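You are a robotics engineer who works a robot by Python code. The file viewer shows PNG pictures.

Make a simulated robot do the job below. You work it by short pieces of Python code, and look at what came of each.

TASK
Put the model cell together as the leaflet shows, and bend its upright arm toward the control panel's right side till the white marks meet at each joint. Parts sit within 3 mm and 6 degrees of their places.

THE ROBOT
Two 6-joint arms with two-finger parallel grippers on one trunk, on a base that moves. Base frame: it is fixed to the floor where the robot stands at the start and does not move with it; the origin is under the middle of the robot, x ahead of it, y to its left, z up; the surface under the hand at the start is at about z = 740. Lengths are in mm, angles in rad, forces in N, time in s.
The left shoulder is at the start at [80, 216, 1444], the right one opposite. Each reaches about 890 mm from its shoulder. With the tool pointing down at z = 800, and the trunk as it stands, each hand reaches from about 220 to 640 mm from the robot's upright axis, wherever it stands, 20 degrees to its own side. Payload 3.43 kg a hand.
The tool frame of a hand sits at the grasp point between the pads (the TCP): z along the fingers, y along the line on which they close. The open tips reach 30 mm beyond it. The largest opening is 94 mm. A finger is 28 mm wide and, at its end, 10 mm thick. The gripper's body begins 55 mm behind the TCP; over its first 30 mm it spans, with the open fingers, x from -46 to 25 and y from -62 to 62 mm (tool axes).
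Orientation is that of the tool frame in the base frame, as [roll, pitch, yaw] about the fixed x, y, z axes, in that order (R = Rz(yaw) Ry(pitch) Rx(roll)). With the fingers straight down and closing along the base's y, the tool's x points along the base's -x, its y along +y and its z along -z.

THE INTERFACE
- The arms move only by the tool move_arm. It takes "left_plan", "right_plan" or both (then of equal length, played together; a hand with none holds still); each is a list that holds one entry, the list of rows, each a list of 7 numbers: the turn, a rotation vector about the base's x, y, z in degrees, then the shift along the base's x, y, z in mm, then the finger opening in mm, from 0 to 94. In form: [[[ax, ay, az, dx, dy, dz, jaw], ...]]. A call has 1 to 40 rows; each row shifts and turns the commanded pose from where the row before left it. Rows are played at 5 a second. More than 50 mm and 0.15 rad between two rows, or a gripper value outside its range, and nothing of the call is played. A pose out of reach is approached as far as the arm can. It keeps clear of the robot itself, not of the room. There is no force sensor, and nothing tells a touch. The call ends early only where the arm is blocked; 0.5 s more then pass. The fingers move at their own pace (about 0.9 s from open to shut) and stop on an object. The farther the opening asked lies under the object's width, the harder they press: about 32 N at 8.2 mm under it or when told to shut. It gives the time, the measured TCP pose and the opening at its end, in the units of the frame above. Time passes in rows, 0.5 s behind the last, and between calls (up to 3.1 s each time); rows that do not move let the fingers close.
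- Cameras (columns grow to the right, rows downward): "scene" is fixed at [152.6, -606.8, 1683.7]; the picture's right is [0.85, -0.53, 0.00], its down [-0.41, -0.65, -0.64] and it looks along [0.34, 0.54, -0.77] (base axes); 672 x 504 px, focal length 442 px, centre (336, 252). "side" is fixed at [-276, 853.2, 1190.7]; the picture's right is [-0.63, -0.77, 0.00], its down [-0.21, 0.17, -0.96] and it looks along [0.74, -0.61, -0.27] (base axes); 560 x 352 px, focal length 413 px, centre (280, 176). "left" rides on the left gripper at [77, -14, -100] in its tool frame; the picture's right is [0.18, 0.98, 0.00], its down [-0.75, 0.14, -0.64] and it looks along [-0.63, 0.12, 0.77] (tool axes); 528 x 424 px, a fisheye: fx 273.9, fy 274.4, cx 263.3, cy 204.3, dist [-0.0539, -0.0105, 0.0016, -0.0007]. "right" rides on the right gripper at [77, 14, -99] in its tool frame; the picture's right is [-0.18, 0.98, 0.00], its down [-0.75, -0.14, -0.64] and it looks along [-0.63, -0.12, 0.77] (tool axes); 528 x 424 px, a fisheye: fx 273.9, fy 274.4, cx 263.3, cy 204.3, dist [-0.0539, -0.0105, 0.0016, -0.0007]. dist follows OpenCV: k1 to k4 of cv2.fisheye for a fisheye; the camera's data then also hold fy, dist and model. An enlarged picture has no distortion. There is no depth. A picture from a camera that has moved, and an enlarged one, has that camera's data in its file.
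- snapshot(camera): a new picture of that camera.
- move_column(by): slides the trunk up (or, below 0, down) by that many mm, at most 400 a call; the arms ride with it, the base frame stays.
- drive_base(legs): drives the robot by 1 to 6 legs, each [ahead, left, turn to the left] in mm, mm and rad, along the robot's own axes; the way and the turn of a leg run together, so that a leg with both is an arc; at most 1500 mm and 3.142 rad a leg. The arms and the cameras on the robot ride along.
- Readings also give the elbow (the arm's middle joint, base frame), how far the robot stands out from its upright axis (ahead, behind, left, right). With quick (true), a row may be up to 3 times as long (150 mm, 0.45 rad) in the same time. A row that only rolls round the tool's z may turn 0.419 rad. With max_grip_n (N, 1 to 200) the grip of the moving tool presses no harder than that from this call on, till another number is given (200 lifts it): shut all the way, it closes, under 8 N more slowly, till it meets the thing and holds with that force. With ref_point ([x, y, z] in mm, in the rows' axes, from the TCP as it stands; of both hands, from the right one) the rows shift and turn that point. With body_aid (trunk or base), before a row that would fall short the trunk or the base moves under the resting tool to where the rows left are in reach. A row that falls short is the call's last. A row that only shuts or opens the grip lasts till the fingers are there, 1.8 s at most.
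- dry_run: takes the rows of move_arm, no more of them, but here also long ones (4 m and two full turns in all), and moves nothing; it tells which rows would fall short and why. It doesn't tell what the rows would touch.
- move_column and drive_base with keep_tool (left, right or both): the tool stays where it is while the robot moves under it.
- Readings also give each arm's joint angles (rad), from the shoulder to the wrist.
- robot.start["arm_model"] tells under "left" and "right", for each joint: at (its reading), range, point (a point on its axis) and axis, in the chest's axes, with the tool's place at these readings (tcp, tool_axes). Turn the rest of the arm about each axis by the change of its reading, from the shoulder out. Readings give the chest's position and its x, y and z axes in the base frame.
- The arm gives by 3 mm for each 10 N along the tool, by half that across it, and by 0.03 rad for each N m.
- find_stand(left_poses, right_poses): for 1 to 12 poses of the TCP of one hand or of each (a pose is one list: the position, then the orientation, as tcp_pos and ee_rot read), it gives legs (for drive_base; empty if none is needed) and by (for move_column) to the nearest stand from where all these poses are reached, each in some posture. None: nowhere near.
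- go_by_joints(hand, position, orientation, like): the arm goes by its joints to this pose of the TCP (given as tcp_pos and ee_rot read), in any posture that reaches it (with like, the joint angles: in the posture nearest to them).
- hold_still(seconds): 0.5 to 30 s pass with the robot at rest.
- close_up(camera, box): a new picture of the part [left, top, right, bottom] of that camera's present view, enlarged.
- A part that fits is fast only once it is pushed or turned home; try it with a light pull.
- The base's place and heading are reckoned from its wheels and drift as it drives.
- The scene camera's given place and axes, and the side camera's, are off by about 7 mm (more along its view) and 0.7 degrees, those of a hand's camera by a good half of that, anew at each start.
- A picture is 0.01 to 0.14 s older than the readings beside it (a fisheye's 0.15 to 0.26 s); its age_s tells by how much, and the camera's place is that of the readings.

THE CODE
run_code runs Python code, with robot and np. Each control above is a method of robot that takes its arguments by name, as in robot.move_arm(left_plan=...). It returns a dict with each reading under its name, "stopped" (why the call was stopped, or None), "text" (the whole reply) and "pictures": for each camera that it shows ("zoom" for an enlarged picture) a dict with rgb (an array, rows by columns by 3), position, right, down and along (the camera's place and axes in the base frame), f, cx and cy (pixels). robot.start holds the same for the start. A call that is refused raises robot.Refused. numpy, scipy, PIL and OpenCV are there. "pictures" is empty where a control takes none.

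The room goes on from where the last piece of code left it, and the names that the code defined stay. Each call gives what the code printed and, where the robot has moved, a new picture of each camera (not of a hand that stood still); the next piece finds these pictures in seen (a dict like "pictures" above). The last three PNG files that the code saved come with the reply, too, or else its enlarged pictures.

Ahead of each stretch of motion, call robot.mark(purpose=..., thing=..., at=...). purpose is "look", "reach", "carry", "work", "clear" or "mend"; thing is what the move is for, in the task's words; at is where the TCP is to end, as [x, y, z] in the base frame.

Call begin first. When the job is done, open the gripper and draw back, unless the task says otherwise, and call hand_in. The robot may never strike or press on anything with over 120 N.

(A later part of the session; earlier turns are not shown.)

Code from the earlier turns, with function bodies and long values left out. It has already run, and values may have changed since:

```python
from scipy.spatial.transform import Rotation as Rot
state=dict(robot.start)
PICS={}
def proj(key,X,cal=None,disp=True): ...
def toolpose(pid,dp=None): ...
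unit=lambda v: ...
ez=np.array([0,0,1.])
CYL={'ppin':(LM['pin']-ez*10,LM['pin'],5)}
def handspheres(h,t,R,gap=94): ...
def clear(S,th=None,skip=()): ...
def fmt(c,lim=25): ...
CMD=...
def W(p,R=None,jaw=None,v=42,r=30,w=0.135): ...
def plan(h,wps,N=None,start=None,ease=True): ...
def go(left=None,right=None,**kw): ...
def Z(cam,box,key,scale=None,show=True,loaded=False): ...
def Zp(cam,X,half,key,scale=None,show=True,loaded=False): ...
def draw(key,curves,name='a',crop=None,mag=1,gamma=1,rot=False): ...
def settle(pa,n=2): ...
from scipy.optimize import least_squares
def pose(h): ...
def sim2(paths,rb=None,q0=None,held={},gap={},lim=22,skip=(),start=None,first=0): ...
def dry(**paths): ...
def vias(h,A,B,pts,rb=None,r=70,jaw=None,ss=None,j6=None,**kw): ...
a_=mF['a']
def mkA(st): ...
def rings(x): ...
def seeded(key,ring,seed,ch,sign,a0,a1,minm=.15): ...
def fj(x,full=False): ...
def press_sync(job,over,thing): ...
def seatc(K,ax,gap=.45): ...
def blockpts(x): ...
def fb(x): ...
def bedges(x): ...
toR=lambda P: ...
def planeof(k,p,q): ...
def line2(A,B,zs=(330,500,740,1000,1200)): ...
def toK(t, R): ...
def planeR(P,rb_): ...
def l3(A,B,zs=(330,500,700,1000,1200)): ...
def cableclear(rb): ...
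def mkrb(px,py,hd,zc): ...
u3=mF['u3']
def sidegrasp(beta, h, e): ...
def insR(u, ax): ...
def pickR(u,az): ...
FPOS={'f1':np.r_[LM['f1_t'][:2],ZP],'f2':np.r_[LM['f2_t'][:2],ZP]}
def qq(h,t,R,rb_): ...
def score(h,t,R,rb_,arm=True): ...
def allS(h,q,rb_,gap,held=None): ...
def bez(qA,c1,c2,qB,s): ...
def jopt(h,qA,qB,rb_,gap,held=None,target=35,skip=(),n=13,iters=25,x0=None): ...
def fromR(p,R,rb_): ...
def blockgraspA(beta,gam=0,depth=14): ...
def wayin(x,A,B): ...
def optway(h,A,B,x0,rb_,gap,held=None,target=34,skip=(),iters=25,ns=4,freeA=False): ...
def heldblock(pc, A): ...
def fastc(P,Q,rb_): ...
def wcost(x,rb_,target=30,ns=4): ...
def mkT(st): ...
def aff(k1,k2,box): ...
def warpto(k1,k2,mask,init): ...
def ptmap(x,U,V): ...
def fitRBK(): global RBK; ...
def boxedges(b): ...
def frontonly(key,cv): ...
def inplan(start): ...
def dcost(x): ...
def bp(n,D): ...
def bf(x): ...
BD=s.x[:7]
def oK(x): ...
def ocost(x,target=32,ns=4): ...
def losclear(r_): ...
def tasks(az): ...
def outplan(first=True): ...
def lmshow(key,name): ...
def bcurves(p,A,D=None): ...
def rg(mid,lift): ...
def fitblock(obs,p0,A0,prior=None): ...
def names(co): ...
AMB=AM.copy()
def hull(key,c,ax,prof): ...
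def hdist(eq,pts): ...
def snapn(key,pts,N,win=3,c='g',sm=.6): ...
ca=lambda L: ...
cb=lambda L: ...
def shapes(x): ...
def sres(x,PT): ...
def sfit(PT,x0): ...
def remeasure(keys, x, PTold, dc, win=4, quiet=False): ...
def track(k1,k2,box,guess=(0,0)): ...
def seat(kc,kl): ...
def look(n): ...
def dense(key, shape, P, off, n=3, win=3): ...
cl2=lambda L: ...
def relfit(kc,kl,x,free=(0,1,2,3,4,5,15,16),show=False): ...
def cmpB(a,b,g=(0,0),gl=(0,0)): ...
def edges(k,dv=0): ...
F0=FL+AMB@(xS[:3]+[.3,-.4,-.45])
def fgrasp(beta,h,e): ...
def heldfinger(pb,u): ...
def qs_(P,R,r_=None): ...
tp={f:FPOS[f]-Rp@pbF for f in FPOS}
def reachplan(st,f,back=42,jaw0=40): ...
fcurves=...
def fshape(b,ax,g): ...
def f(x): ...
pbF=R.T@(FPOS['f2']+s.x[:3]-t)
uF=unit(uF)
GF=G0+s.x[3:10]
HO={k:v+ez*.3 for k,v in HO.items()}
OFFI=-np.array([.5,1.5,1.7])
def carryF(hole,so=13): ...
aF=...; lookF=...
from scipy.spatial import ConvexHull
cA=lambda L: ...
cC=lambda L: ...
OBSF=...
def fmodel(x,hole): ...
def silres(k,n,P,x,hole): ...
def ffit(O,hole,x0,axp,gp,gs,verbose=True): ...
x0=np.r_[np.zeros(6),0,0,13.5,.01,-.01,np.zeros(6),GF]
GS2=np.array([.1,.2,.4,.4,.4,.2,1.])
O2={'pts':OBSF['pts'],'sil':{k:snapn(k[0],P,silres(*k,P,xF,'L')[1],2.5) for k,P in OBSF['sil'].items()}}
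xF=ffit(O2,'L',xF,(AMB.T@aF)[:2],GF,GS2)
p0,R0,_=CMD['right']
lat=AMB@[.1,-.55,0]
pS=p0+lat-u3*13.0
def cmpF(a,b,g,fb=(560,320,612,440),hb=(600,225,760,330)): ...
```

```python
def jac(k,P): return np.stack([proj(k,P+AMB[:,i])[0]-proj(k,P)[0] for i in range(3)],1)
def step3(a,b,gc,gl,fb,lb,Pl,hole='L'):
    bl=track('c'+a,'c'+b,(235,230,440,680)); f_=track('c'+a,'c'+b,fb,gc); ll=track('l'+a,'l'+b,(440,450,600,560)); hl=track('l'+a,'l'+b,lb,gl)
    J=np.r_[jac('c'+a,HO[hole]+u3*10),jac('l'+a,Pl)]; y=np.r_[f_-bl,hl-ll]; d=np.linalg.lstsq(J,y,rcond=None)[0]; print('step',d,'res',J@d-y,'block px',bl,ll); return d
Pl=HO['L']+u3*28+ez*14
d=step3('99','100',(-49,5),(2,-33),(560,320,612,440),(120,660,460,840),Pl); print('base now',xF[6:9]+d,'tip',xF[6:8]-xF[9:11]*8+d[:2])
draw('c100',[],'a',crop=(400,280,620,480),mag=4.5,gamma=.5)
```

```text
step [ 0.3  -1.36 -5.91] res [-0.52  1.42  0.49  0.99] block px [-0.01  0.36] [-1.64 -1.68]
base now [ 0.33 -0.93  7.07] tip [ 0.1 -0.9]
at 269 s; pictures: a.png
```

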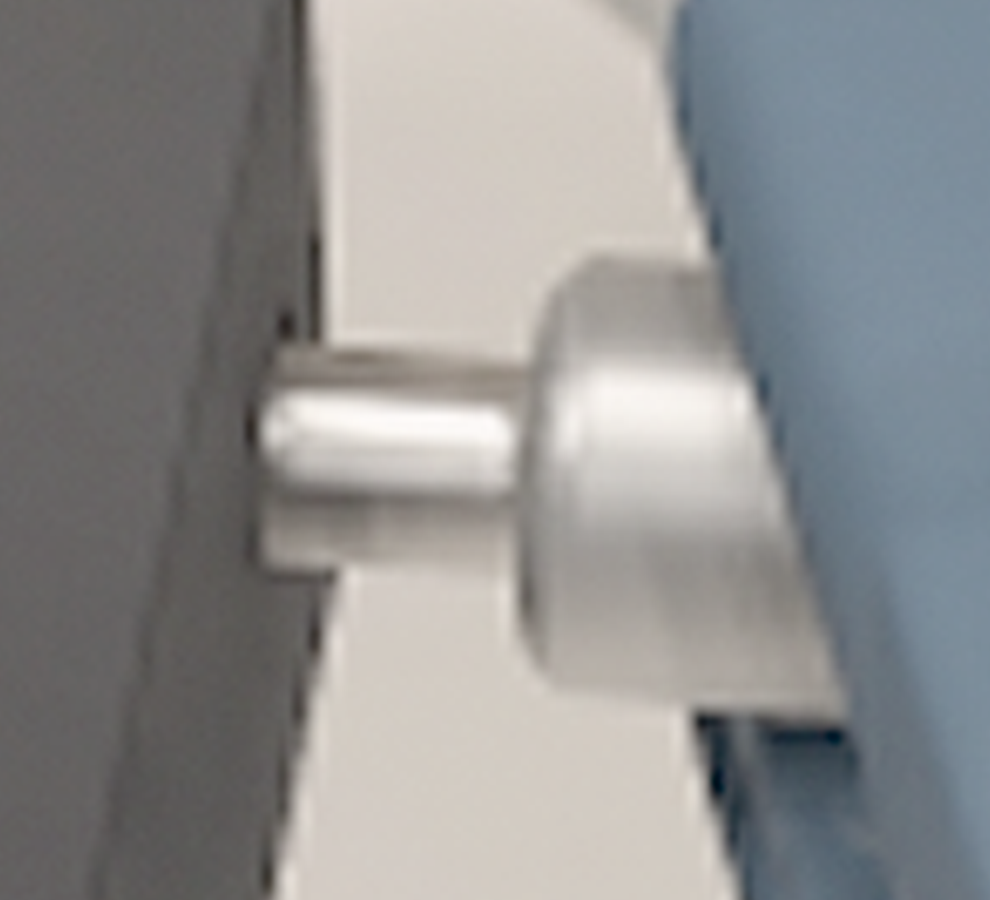

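```python
p0,R0,_=CMD['right']; lat=AMB@[-.2,.7,0]
go(right=[(p0+lat-u3*.3,R0,0),(p0+lat-u3*2.2,R0,0),(p0+lat-u3*2.2,R0,0),(p0+lat-u3*2.2,R0,0)])
lookF(101,'L')
d=step3('99','101',(-70,0),(10,-48),(560,320,612,440),(120,680,460,840),Pl); print('base now',xF[6:9]+d,'tip',xF[6:8]-xF[9:11]*8+d[:2])
draw('c101',[],'a',crop=(400,280,620,480),mag=4.5,gamma=.5)
```

```text
right t= 269.6 tcp [575.   121.06 918.4 ] err [0.85 2.03 0.16] tool-frame [ 0.18 -0.16  2.2 ] rot [ 0.39  0.35 -0.69] gap 10.7 fk [-0.6   2.15  0.99] zc 1398.2
step [ 0.75 -0.43 -8.89] res [-0.71  1.91  0.65  1.34] block px [0.16 1.19] [ 1.11 -1.77]
base now [ 0.77 -0.    4.09] tip [0.54 0.03]
at 270 s; pictures: scene, side, a.png
```

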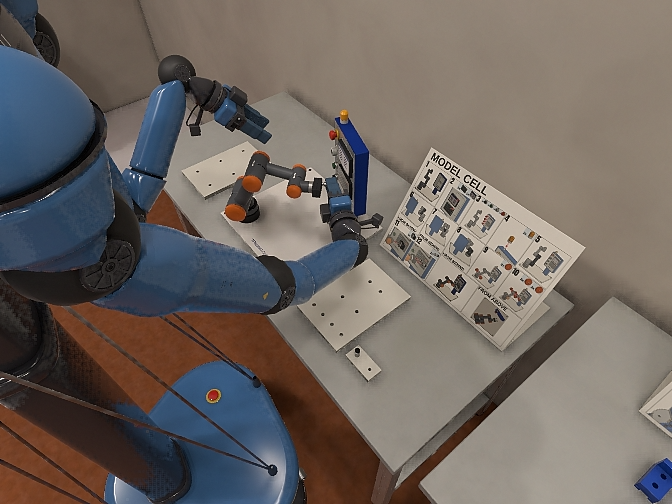

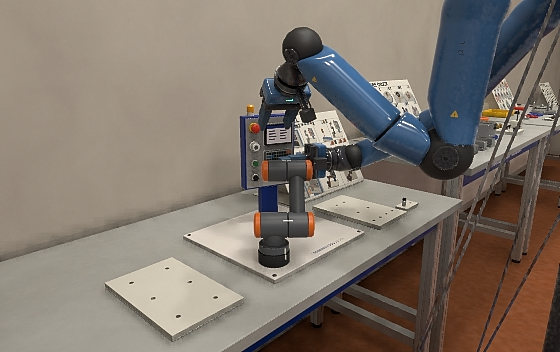

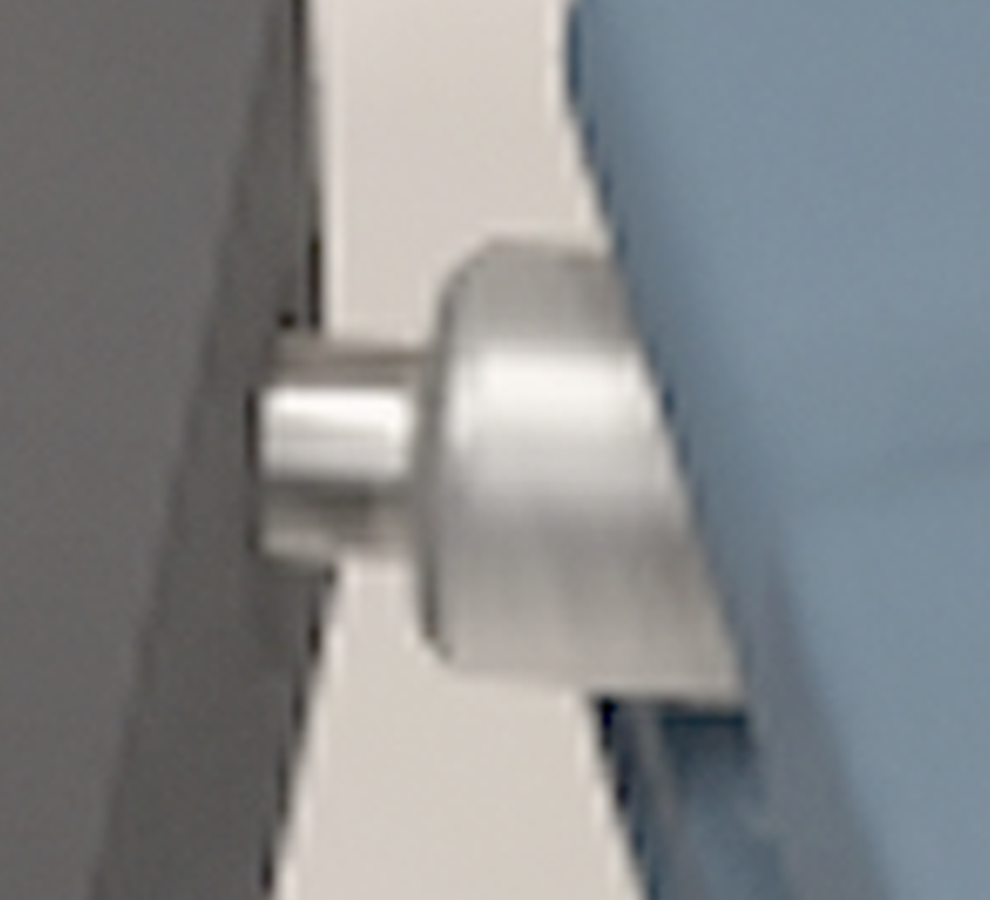

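```python
p0,R0,_=CMD['right']; pS=p0+ez*.4-u3*4.1
go(right=[(pS+u3*2,R0,0),(pS,R0,0),(pS-u3*2.0,R0,0),(pS-u3*2.0,R0,0),(pS-u3*2.0,R0,0)])
lookF(102,'L')
bl=track('c99','c102',(235,230,440,680)); f_=track('c99','c102',(585,320,612,440),(-104,-3)); h=track('c99','c102',(600,250,680,330),(-104,-3)); print(bl,f_,h,'travel',(h-bl)[0]/8.15)
draw('c102',[],'a',crop=(400,280,620,480),mag=4.5,gamma=.5); draw('c102',[],'b',gamma=.7)
```

```text
right t= 270.7 tcp [570.92 123.59 919.7 ] err [1.62 0.86 1.09] tool-frame [ 1.28 -1.09  1.31] rot [ 0.3   0.26 -0.92] gap 10.7 fk [0.07 1.29 0.75] zc 1398.0
[0.04 1.75] [-103.6    -1.52] [-104.78   -2.36] travel -12.862136934432515
at 271 s; pictures: scene, right, side, a.png, b.png
```

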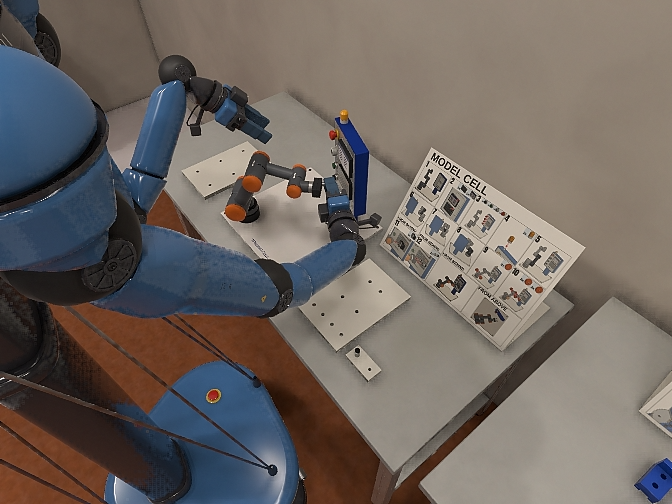

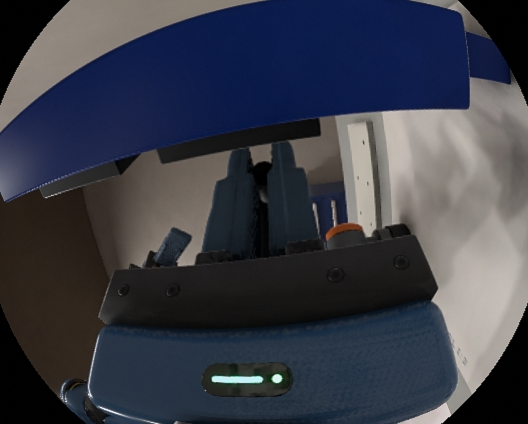

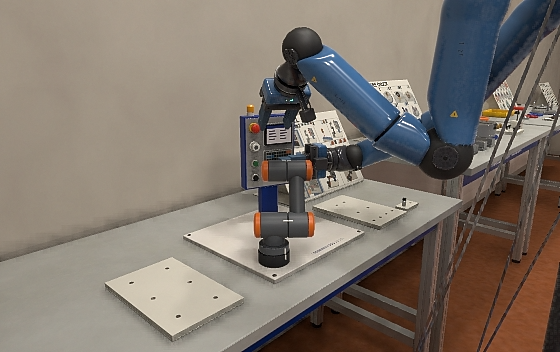

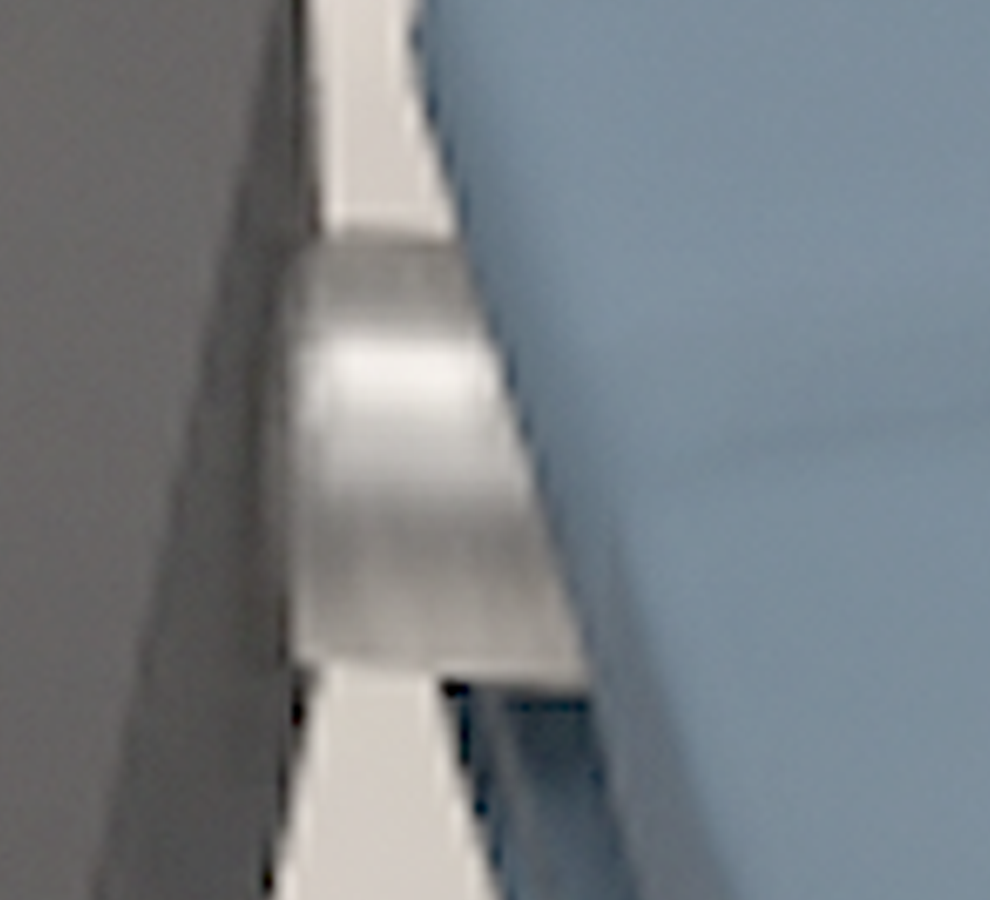

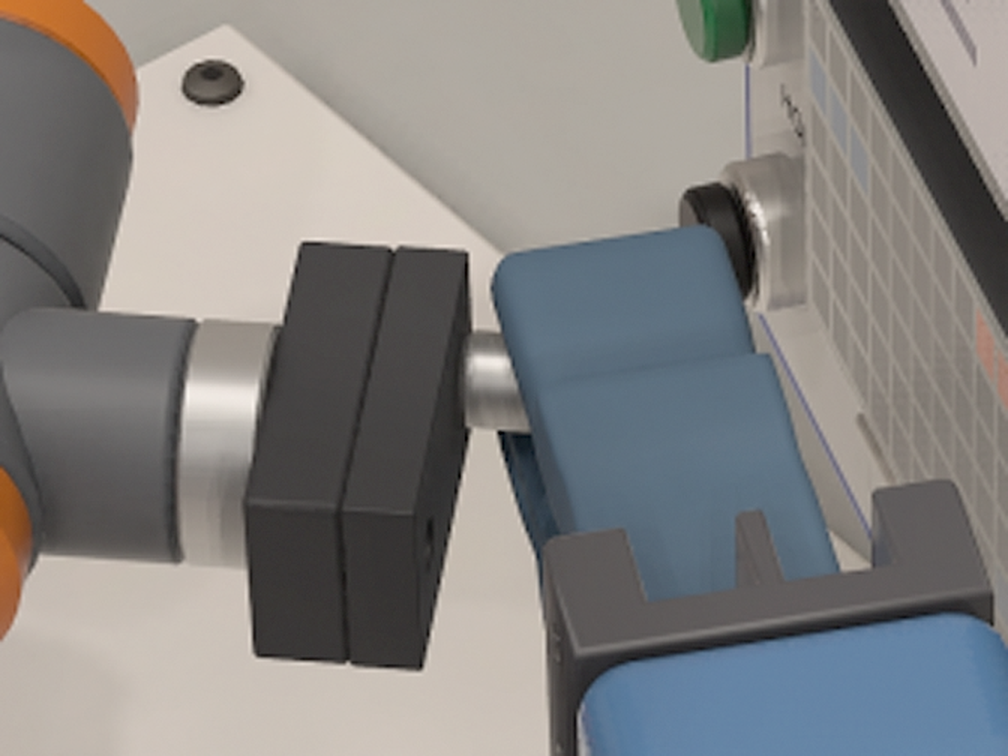

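```python
robot.mark(purpose='clear',thing='model finger',at=(pS-a_*40).tolist())
pE=pS-u3*.7
go(right=[(pE,R0,0),(pE,R0,28)])
lookF(103,'L'); print(track('c102','c103',(235,230,440,680)),track('c102','c103',(462,320,495,440)))
t,R=pose('right'); Zp('right',t+R@pbF,65,'r103b',show=False)
draw('c103',[],'a',gamma=.7); draw('r103b',[],'b',gamma=.5); draw('l103',[],'c',gamma=.7)
```

```text
right t= 272.2 tcp [569.41 123.2  920.1 ] err [-0.92  1.26  1.49] tool-frame [-1.26 -1.49  0.91] rot [ 0.34  0.37 -0.81] gap 27.7 fk [-0.99  0.93  2.94] zc 1398.6
[-0.09  0.24] [-0.19  0.02]
at 272 s; pictures: scene, right, side, a.png, b.png, c.png
```

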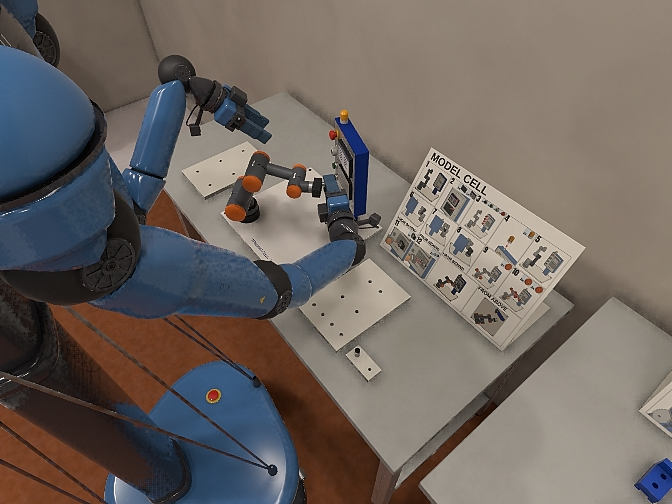

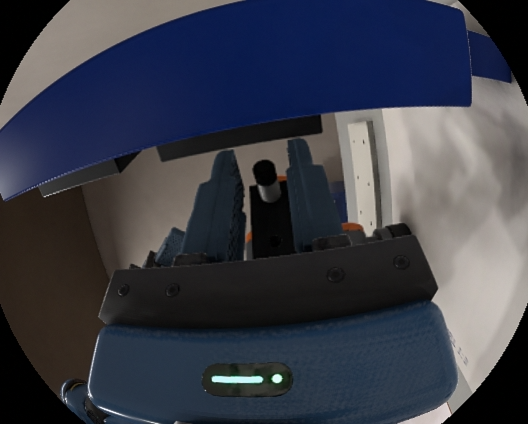

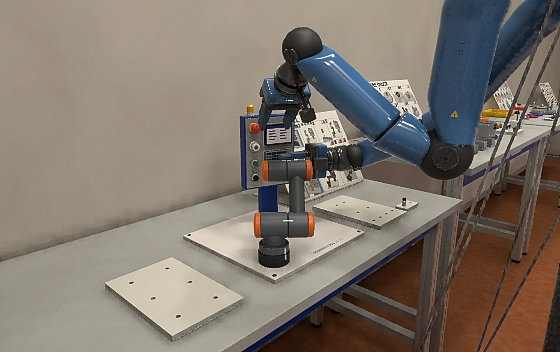

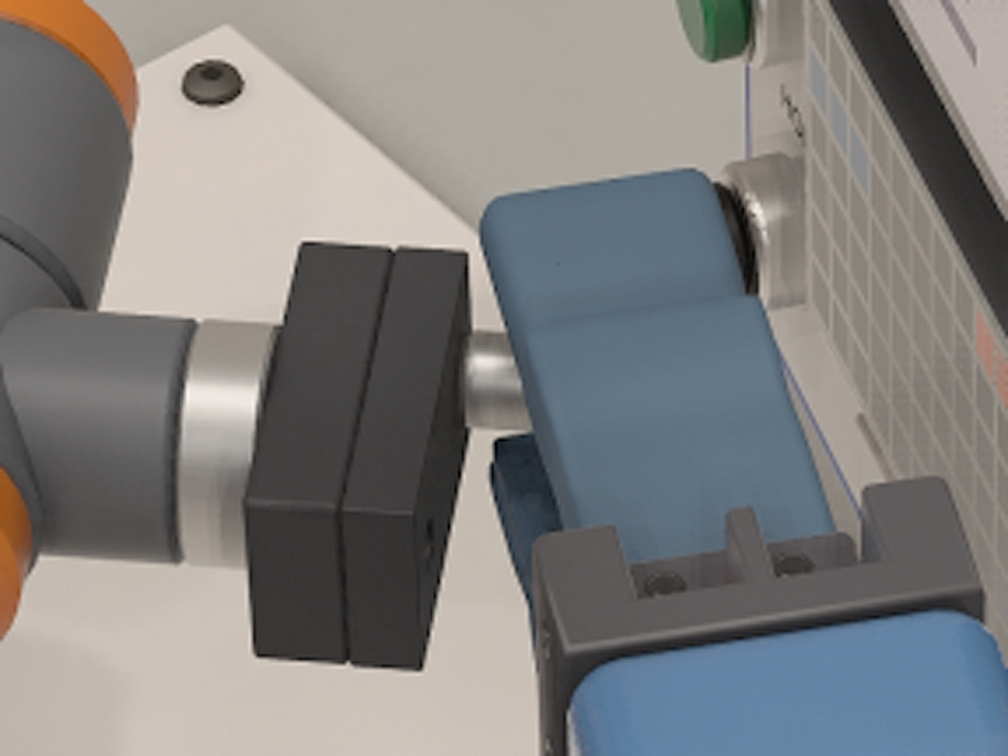

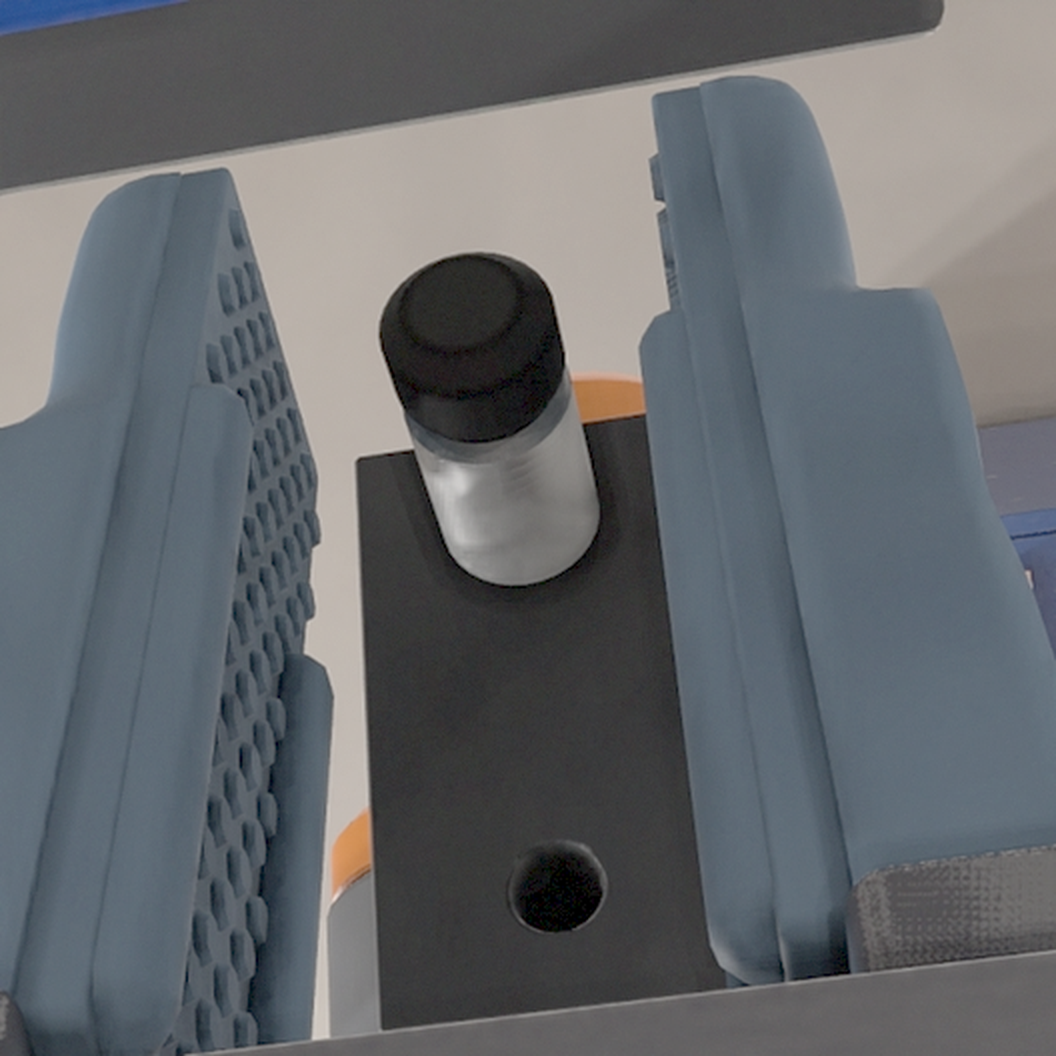

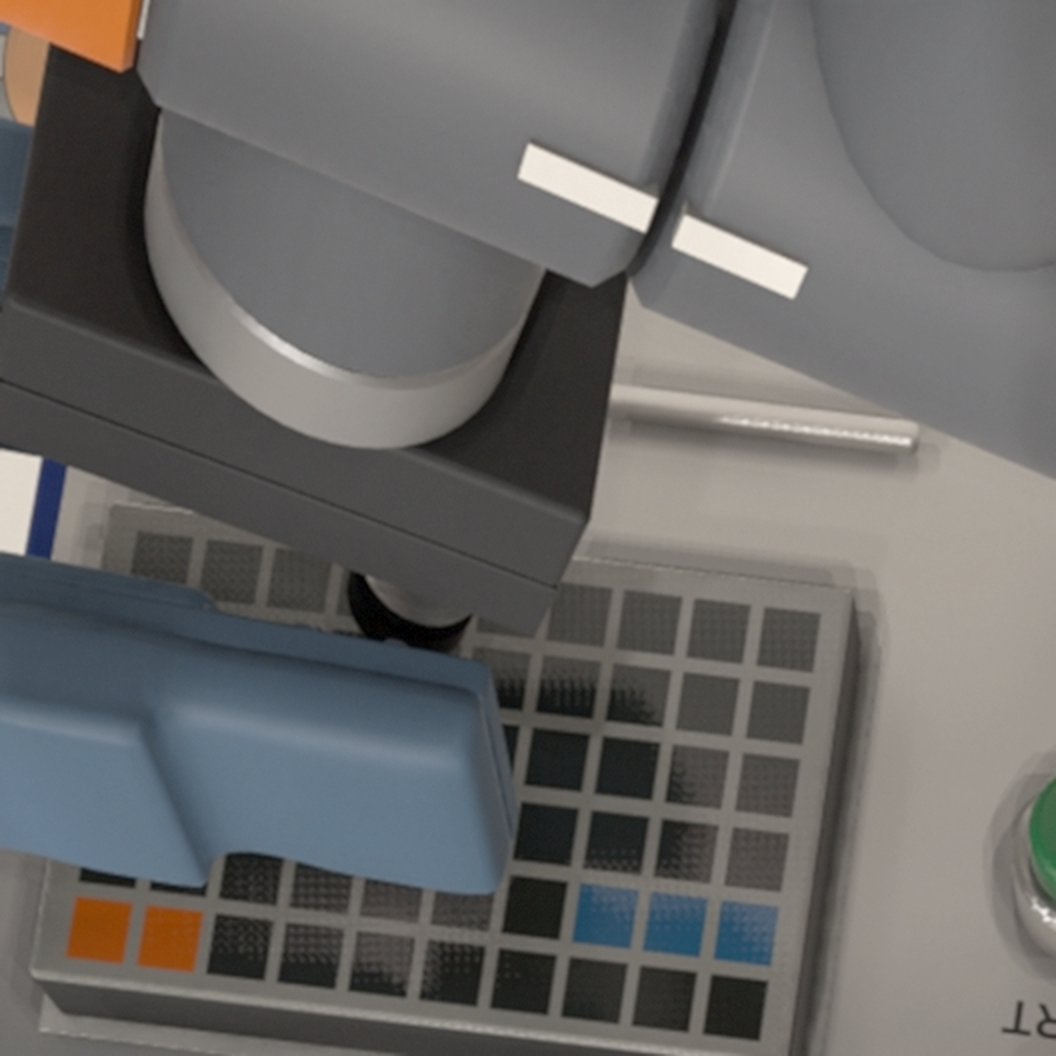

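```python
def checkF(key,pts,sil,hole):
    p,A=fitblock({key:pts},F0+u3*1.0,AMB,prior=.006); h=p+A@bp('h'+hole,BD)
    def f(x):
        sh=fshape(h+A@x[:3],unit(A@np.r_[x[3:5],1]),xF[17:24]); return np.r_[np.concatenate([hdist(hull(key,*sh[n]),np.array(P,float))[0] for n,P in sil.items()])/1.5,x[2]/.5]
    s=least_squares(f,np.zeros(5),loss='soft_l1',x_scale=[1,1,1,.02,.02]); print('base off',s.x[:3],'tilt (down,left) deg',np.degrees(s.x[3:5]),'rms',s.fun.std().round(2)); return p,A
pB,AB=checkF('r103b',dict(tNL=(356,459),hR=(558,887),tNR=(383,1029)),{'body':[(416,455),(432,505),(452,552),(485,579),(525,585),(570,567),(597,525),(592,475),(578,410)],'tip':[(398,395),(382,350),(384,310),(412,274),(465,254),(515,260),(547,288),(562,345)]},'L')
CYL['mfL']=(HO['L']+u3*1,HO['L']+u3*28,6)
st=[CMD['right'][0].copy(),CMD['right'][1].copy(),28]
Rp=pickR(fgrasp(70,5.5,3.5)[1],75); pb0=fgrasp(70,5.5,3.5)[0]; tp['f1']=FPOS['f1']+[-.93,.81,0]-Rp@pb0; OFF=np.array([-.1,-1.8,-1.1])
def reachplan(st,f,back=50,jaw0=28):
    A=(st[0]-a_*back+u3*6,st[1]); B=(tp[f]+OFF-Rp[:,2]*8+ez*42,Rp)
    return plan('right',[W(*A,jaw=jaw0,v=18,r=20)]+vias('right',A,B,[(482,-85,893)],r=80,jaw=28)+[W(*B,r=26),W(tp[f]+OFF+ez*8,v=16,r=4),W(tp[f]+OFF,v=8)],start=st)
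pa=reachplan(st,'f1'); q=sim2({'right':pa},lim=40)
for P,Q,j in pa: print(P,j,qs_(P,Q),fmt(clear(handspheres('right',P,Q,j)),20))
```

```text
max res 0.7 sd [0.27 0.69 0.22] [0.24 0.28 0.32]
base off [0.02 0.11 0.03] tilt (down,left) deg [0.11 0.44] rms 0.49
right: rows 20 ikerr 0.0 jm 0.33 dq 0.17 |j6| 0.91 q [ 0.52  0.11  0.92  1.14 -1.6   0.98] | ftray:3(finger) mfL:7(finger) mblock:7(finger) f1:7(finger) table:14(finger) tray:25(finger) kbm:26(finger) mcollar:27(finger) mpin:28(finger) stub:35(finger) panel:35(finger) scm:38(finger)
   arms apart (170, 0)
[564.68 112.39 918.62] 28 [-0.42  0.43  0.72  1.93 -0.91  2.58] mfL:7(finger) mblock:7(finger)
[555.91  97.57 918.63] 28 [-0.4   0.36  0.82  1.89 -0.91  2.64] mblock:9(finger) mfL:17(finger)
[547.57  82.51 918.22] 28 [-0.37  0.31  0.9   1.85 -0.93  2.67] mblock:12(finger)
[539.4   64.63 916.41] 28 [-0.34  0.26  0.97  1.81 -0.96  2.65] 
[531.46  44.05 913.23] 28 [-0.3   0.22  1.03  1.75 -1.    2.57] 
[522.95  21.86 909.75] 28 [-0.25  0.18  1.09  1.7  -1.04  2.48] 
[514.45  -0.34 906.27] 28 [-0.19  0.14  1.14  1.66 -1.09  2.38] 
[505.88 -22.7  902.64] 28 [-0.14  0.1   1.19  1.62 -1.15  2.28] 
[496.98 -46.15 898.06] 28 [-0.08  0.07  1.22  1.57 -1.2   2.17] 
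[487.61 -71.03 892.19] 28 [-0.01  0.05  1.25  1.53 -1.27  2.05] 
[477.67 -97.69 884.7 ] 28 [ 0.07  0.02  1.27  1.48 -1.34  1.92] 
[ 467.01 -126.6   875.15] 28 [ 0.15  0.01  1.28  1.43 -1.42  1.79] 
[ 455.44 -158.39  862.87] 28 [ 0.25  0.    1.27  1.36 -1.5   1.64] 
[ 443.43 -191.58  849.24] 28 [ 0.35  0.    1.25  1.29 -1.58  1.48] 
[ 431.7  -223.99  835.93] 28 [ 0.45  0.01  1.22  1.22 -1.64  1.32] 
[ 423.76 -245.82  824.56] 28 [ 0.51  0.03  1.19  1.17 -1.67  1.19] 
[ 421.06 -252.77  811.09] 28 [ 0.53  0.05  1.13  1.15 -1.67  1.11] f1:13(finger)
[ 421.54 -250.7   795.99] 28 [ 0.52  0.07  1.04  1.14 -1.64  1.05] f1:7(finger)
[ 422.04 -248.81  784.58] 28 [ 0.52  0.09  0.97  1.14 -1.61  1.01] f1:8(finger) ftray:10(finger)
[ 422.06 -248.73  778.05] 28 [ 0.52  0.11  0.92  1.14 -1.6   0.98] ftray:3(finger) f1:7(finger) table:14(finger)
at 272 s; pictures: none, as the robot has not moved
```

```python
robot.mark(purpose='clear',thing='model finger',at=pa[2][0].tolist())
robot.mark(purpose='reach',thing='model finger',at=tp['f1'].tolist())
if dry(right=pa):
    go(right=settle(pa,3))
    Zp('scene',HO['L']+u3*6,24,'c104',show=False); Z('left',[180,45,250,115],'l104',show=False); PICS['l104']['pid']=PICS['l86']['pid']
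    Zp('right',FPOS['f1']+ez*14,50,'r104',show=False)
    draw('r104',fcurves(FPOS['f1']+[-.93,.81,0],ez),'a',gamma=.7); draw('c104',[],'b',gamma=.7)
```

```text
every row is in reach
right t= 276.9 tcp [ 423.19 -247.    779.  ] err [1.13 1.73 0.95] tool-frame [1.56 0.64 1.52] rot [0.78 0.18 0.22] gap 27.7 fk [0.99 1.58 0.82] zc 1398.6
at 277 s; pictures: scene, right, side, a.png, b.png
```

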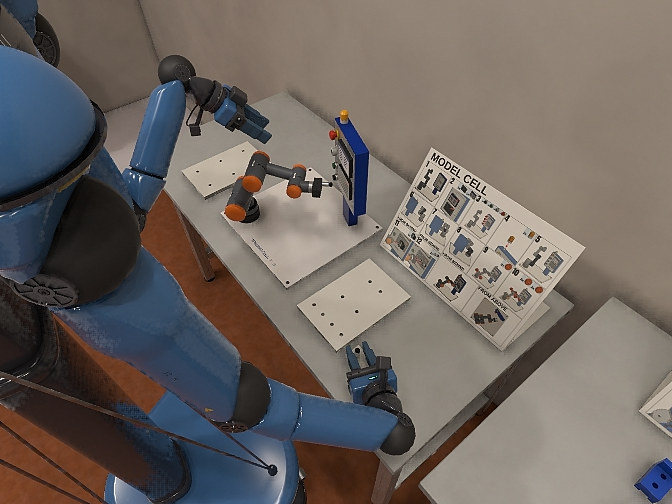

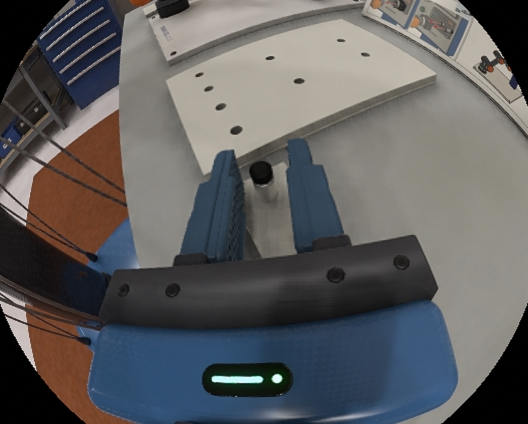

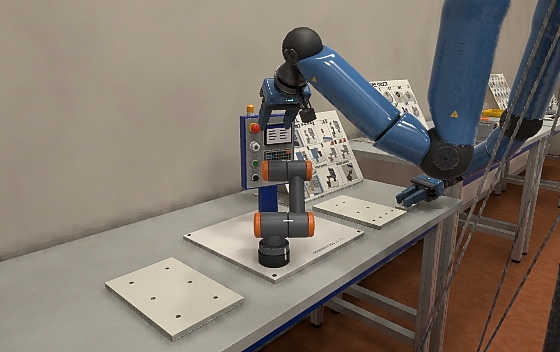

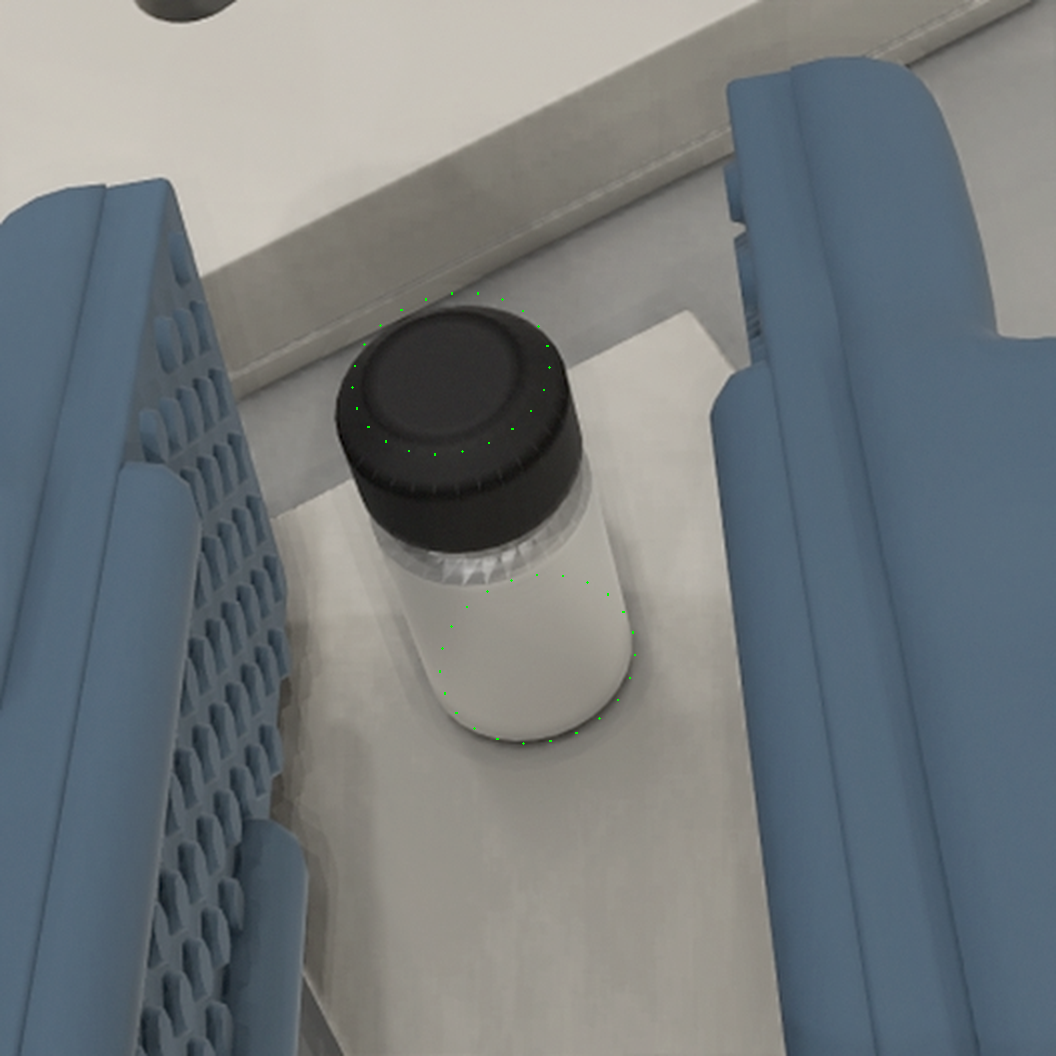

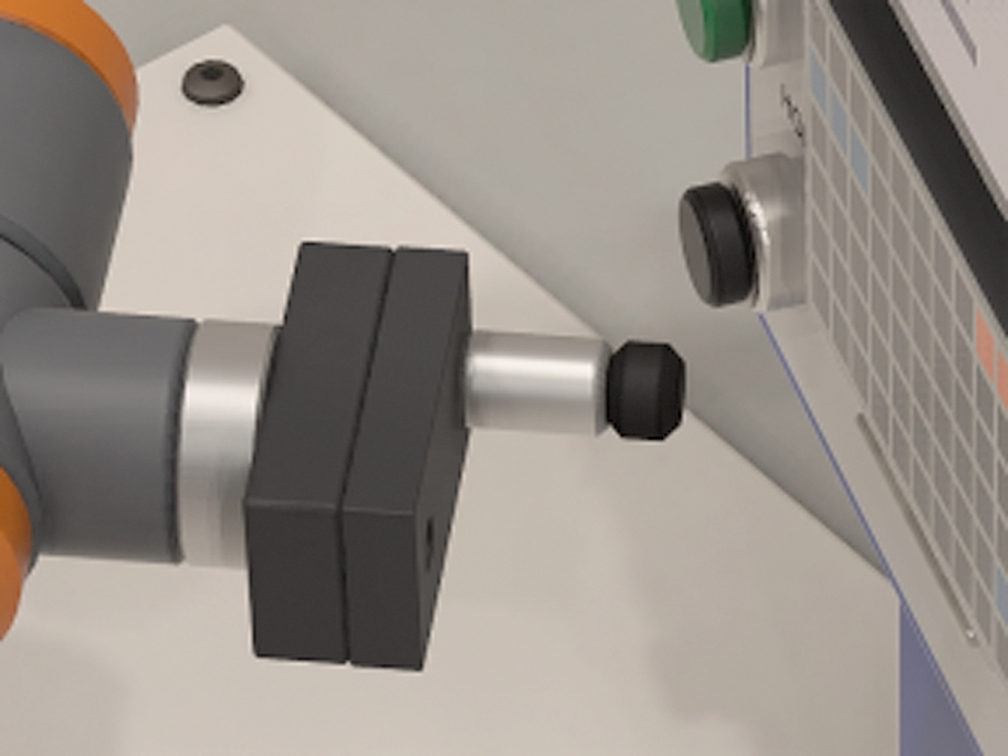

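```python
PF={('r104','body'):np.array([(388,565),(412,630),(440,698),(478,733),(528,742),(588,722),(624,682),(628,620),(610,545)],float),
    ('r104','tip'):np.array([(362,500),(340,435),(341,385),(378,337),(435,310),(495,308),(545,336),(570,385),(580,435)],float)}
def f(x):
    sh=fshape(FPOS['f1']+x[:3],ez,xF[17:24]); return np.r_[np.concatenate([hdist(hull(k[0],*sh[k[1]]),P)[0] for k,P in PF.items()]),x[2]/1]
s=least_squares(f,np.zeros(3),loss='soft_l1'); print(s.x,s.fun.round(1))
t,R=toolpose(PICS['r104']['pid']); pbF1=R.T@(FPOS['f1']+s.x[:3]-t); print('in tool',pbF1,'first',pbF,R.T@ez,uF)
pbF_L,uF_L=pbF.copy(),uF.copy()
pbF=pbF1*[1,0,1]; uF=-R.T@ez; uF[1]=0; uF=unit(uF); HF=heldfinger(pbF,uF); RiF=insR(uF,-u3)
print('where the first one seated, commanded:',pS,'nominal',HO['L']-insR(uF_L,-u3)@pbF_L, AMB.T@(pS-(HO['L']-insR(uF_L,-u3)@pbF_L)), 'OFFI',AMB.T@OFFI)
CYL.pop('f1',None); ti,pa=carryF('R',12.5)
q=sim2({'right':pa},held={'right':HF},gap={'right':11.8},lim=40,first=2)
```

```text
[-1.32  0.18  0.89] [-1.4 -1.2 -2.6 -0.5  0.7  1.2  1.  -0.5 -0.2  1.1 -0.7  1.1  0.5  0.1  0.7 -1.6 -0.2 -2.3  0.9]
in tool [-17.79  -0.98  24.72] first [-19.19   0.    26.4 ] [ 0.94 -0.   -0.33] [-0.94  0.    0.33]
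where the first one seated, commanded: [570.89 121.51 918.62] nominal [571.3  122.9  919.82] [ 1.2  -1.34  0.51] OFFI [ 1.7  -1.49  0.51]
right: rows 19 ikerr 0.0 jm 0.29 dq 0.18 |j6| 0.93 q [-0.38  0.38  0.79  1.89 -0.93  2.63] | mblock:5(held) mfL:16(finger) ftray:24(held) kbm:25(finger) mcollar:25(held) mpin:27(held) stub:33(held) panel:34(finger) table:35(held)
   arms apart (185, 18)
at 277 s; pictures: none, as the robot has not moved
```

```python
p0,R0,j=CMD['right']; p1=p0-R0[:,1]*1.0
robot.mark(purpose='reach',thing='model finger',at=p1.tolist())
go(right=[(p1,R0,j),(p1,R0,0)]); g=state['right_finger_gap']; assert 9<g<14,g
pbF=np.array([-18.5,0,25.1]); HF=heldfinger(pbF,uF); OFFI=AMB@[1.3,-1.4,.5]
ti,pa=carryF('R',12.5)
robot.mark(purpose='carry',thing='model finger',at=ti.tolist())
if dry(right=pa):
    go(right=settle(pa,3)); print(state['right_joint angles'])
    Zp('scene',HO['L']+u3*6,24,'c105',show=False); Z('left',[180,45,250,115],'l105',show=False); PICS['l105']['pid']=PICS['l86']['pid']; Z('left',[178,62,222,106],'l105z',show=False); PICS['l105z']['pid']=PICS['l86']['pid']
    t,R=pose('right'); Zp('right',t+R@pbF,45,'r105',show=False); t,R=toolpose(PICS['r105']['pid']); bF,aF=t+R@pbF,-R@uF; print('rel',AMB.T@(bF-HO['R']),AMB.T@aF)
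    draw('c105',[],'a',crop=(380,410,660,690),mag=3.8,gamma=.55); draw('l105z',[],'b',gamma=.6); draw('r105',fcurves(bF,aF),'c',gamma=.5)
```

```text
right t= 278.7 tcp [ 422.69 -247.1   778.6 ] err [1.6  1.38 0.55] tool-frame [1.11 1.18 1.45] rot [0.86 0.25 0.26] gap 10.8 fk [1.  1.2 1.1] zc 1398.7
every row is in reach
right t= 283.2 tcp [563.18  92.04 921.  ] err [0.8  0.43 2.42] tool-frame [ 0.64 -2.42  0.65] rot [ 0.23  0.04 -0.47] gap 10.8 fk [-0.43  0.83  2.57] zc 1398.6
[-0.386, 0.372, 0.0, 0.813, 1.885, -0.922, 2.648]
rel [-1.09 -0.48 12.79] [ 0.   -0.01  1.  ]
at 283 s; pictures: scene, right, side, a.png, b.png, c.png
```

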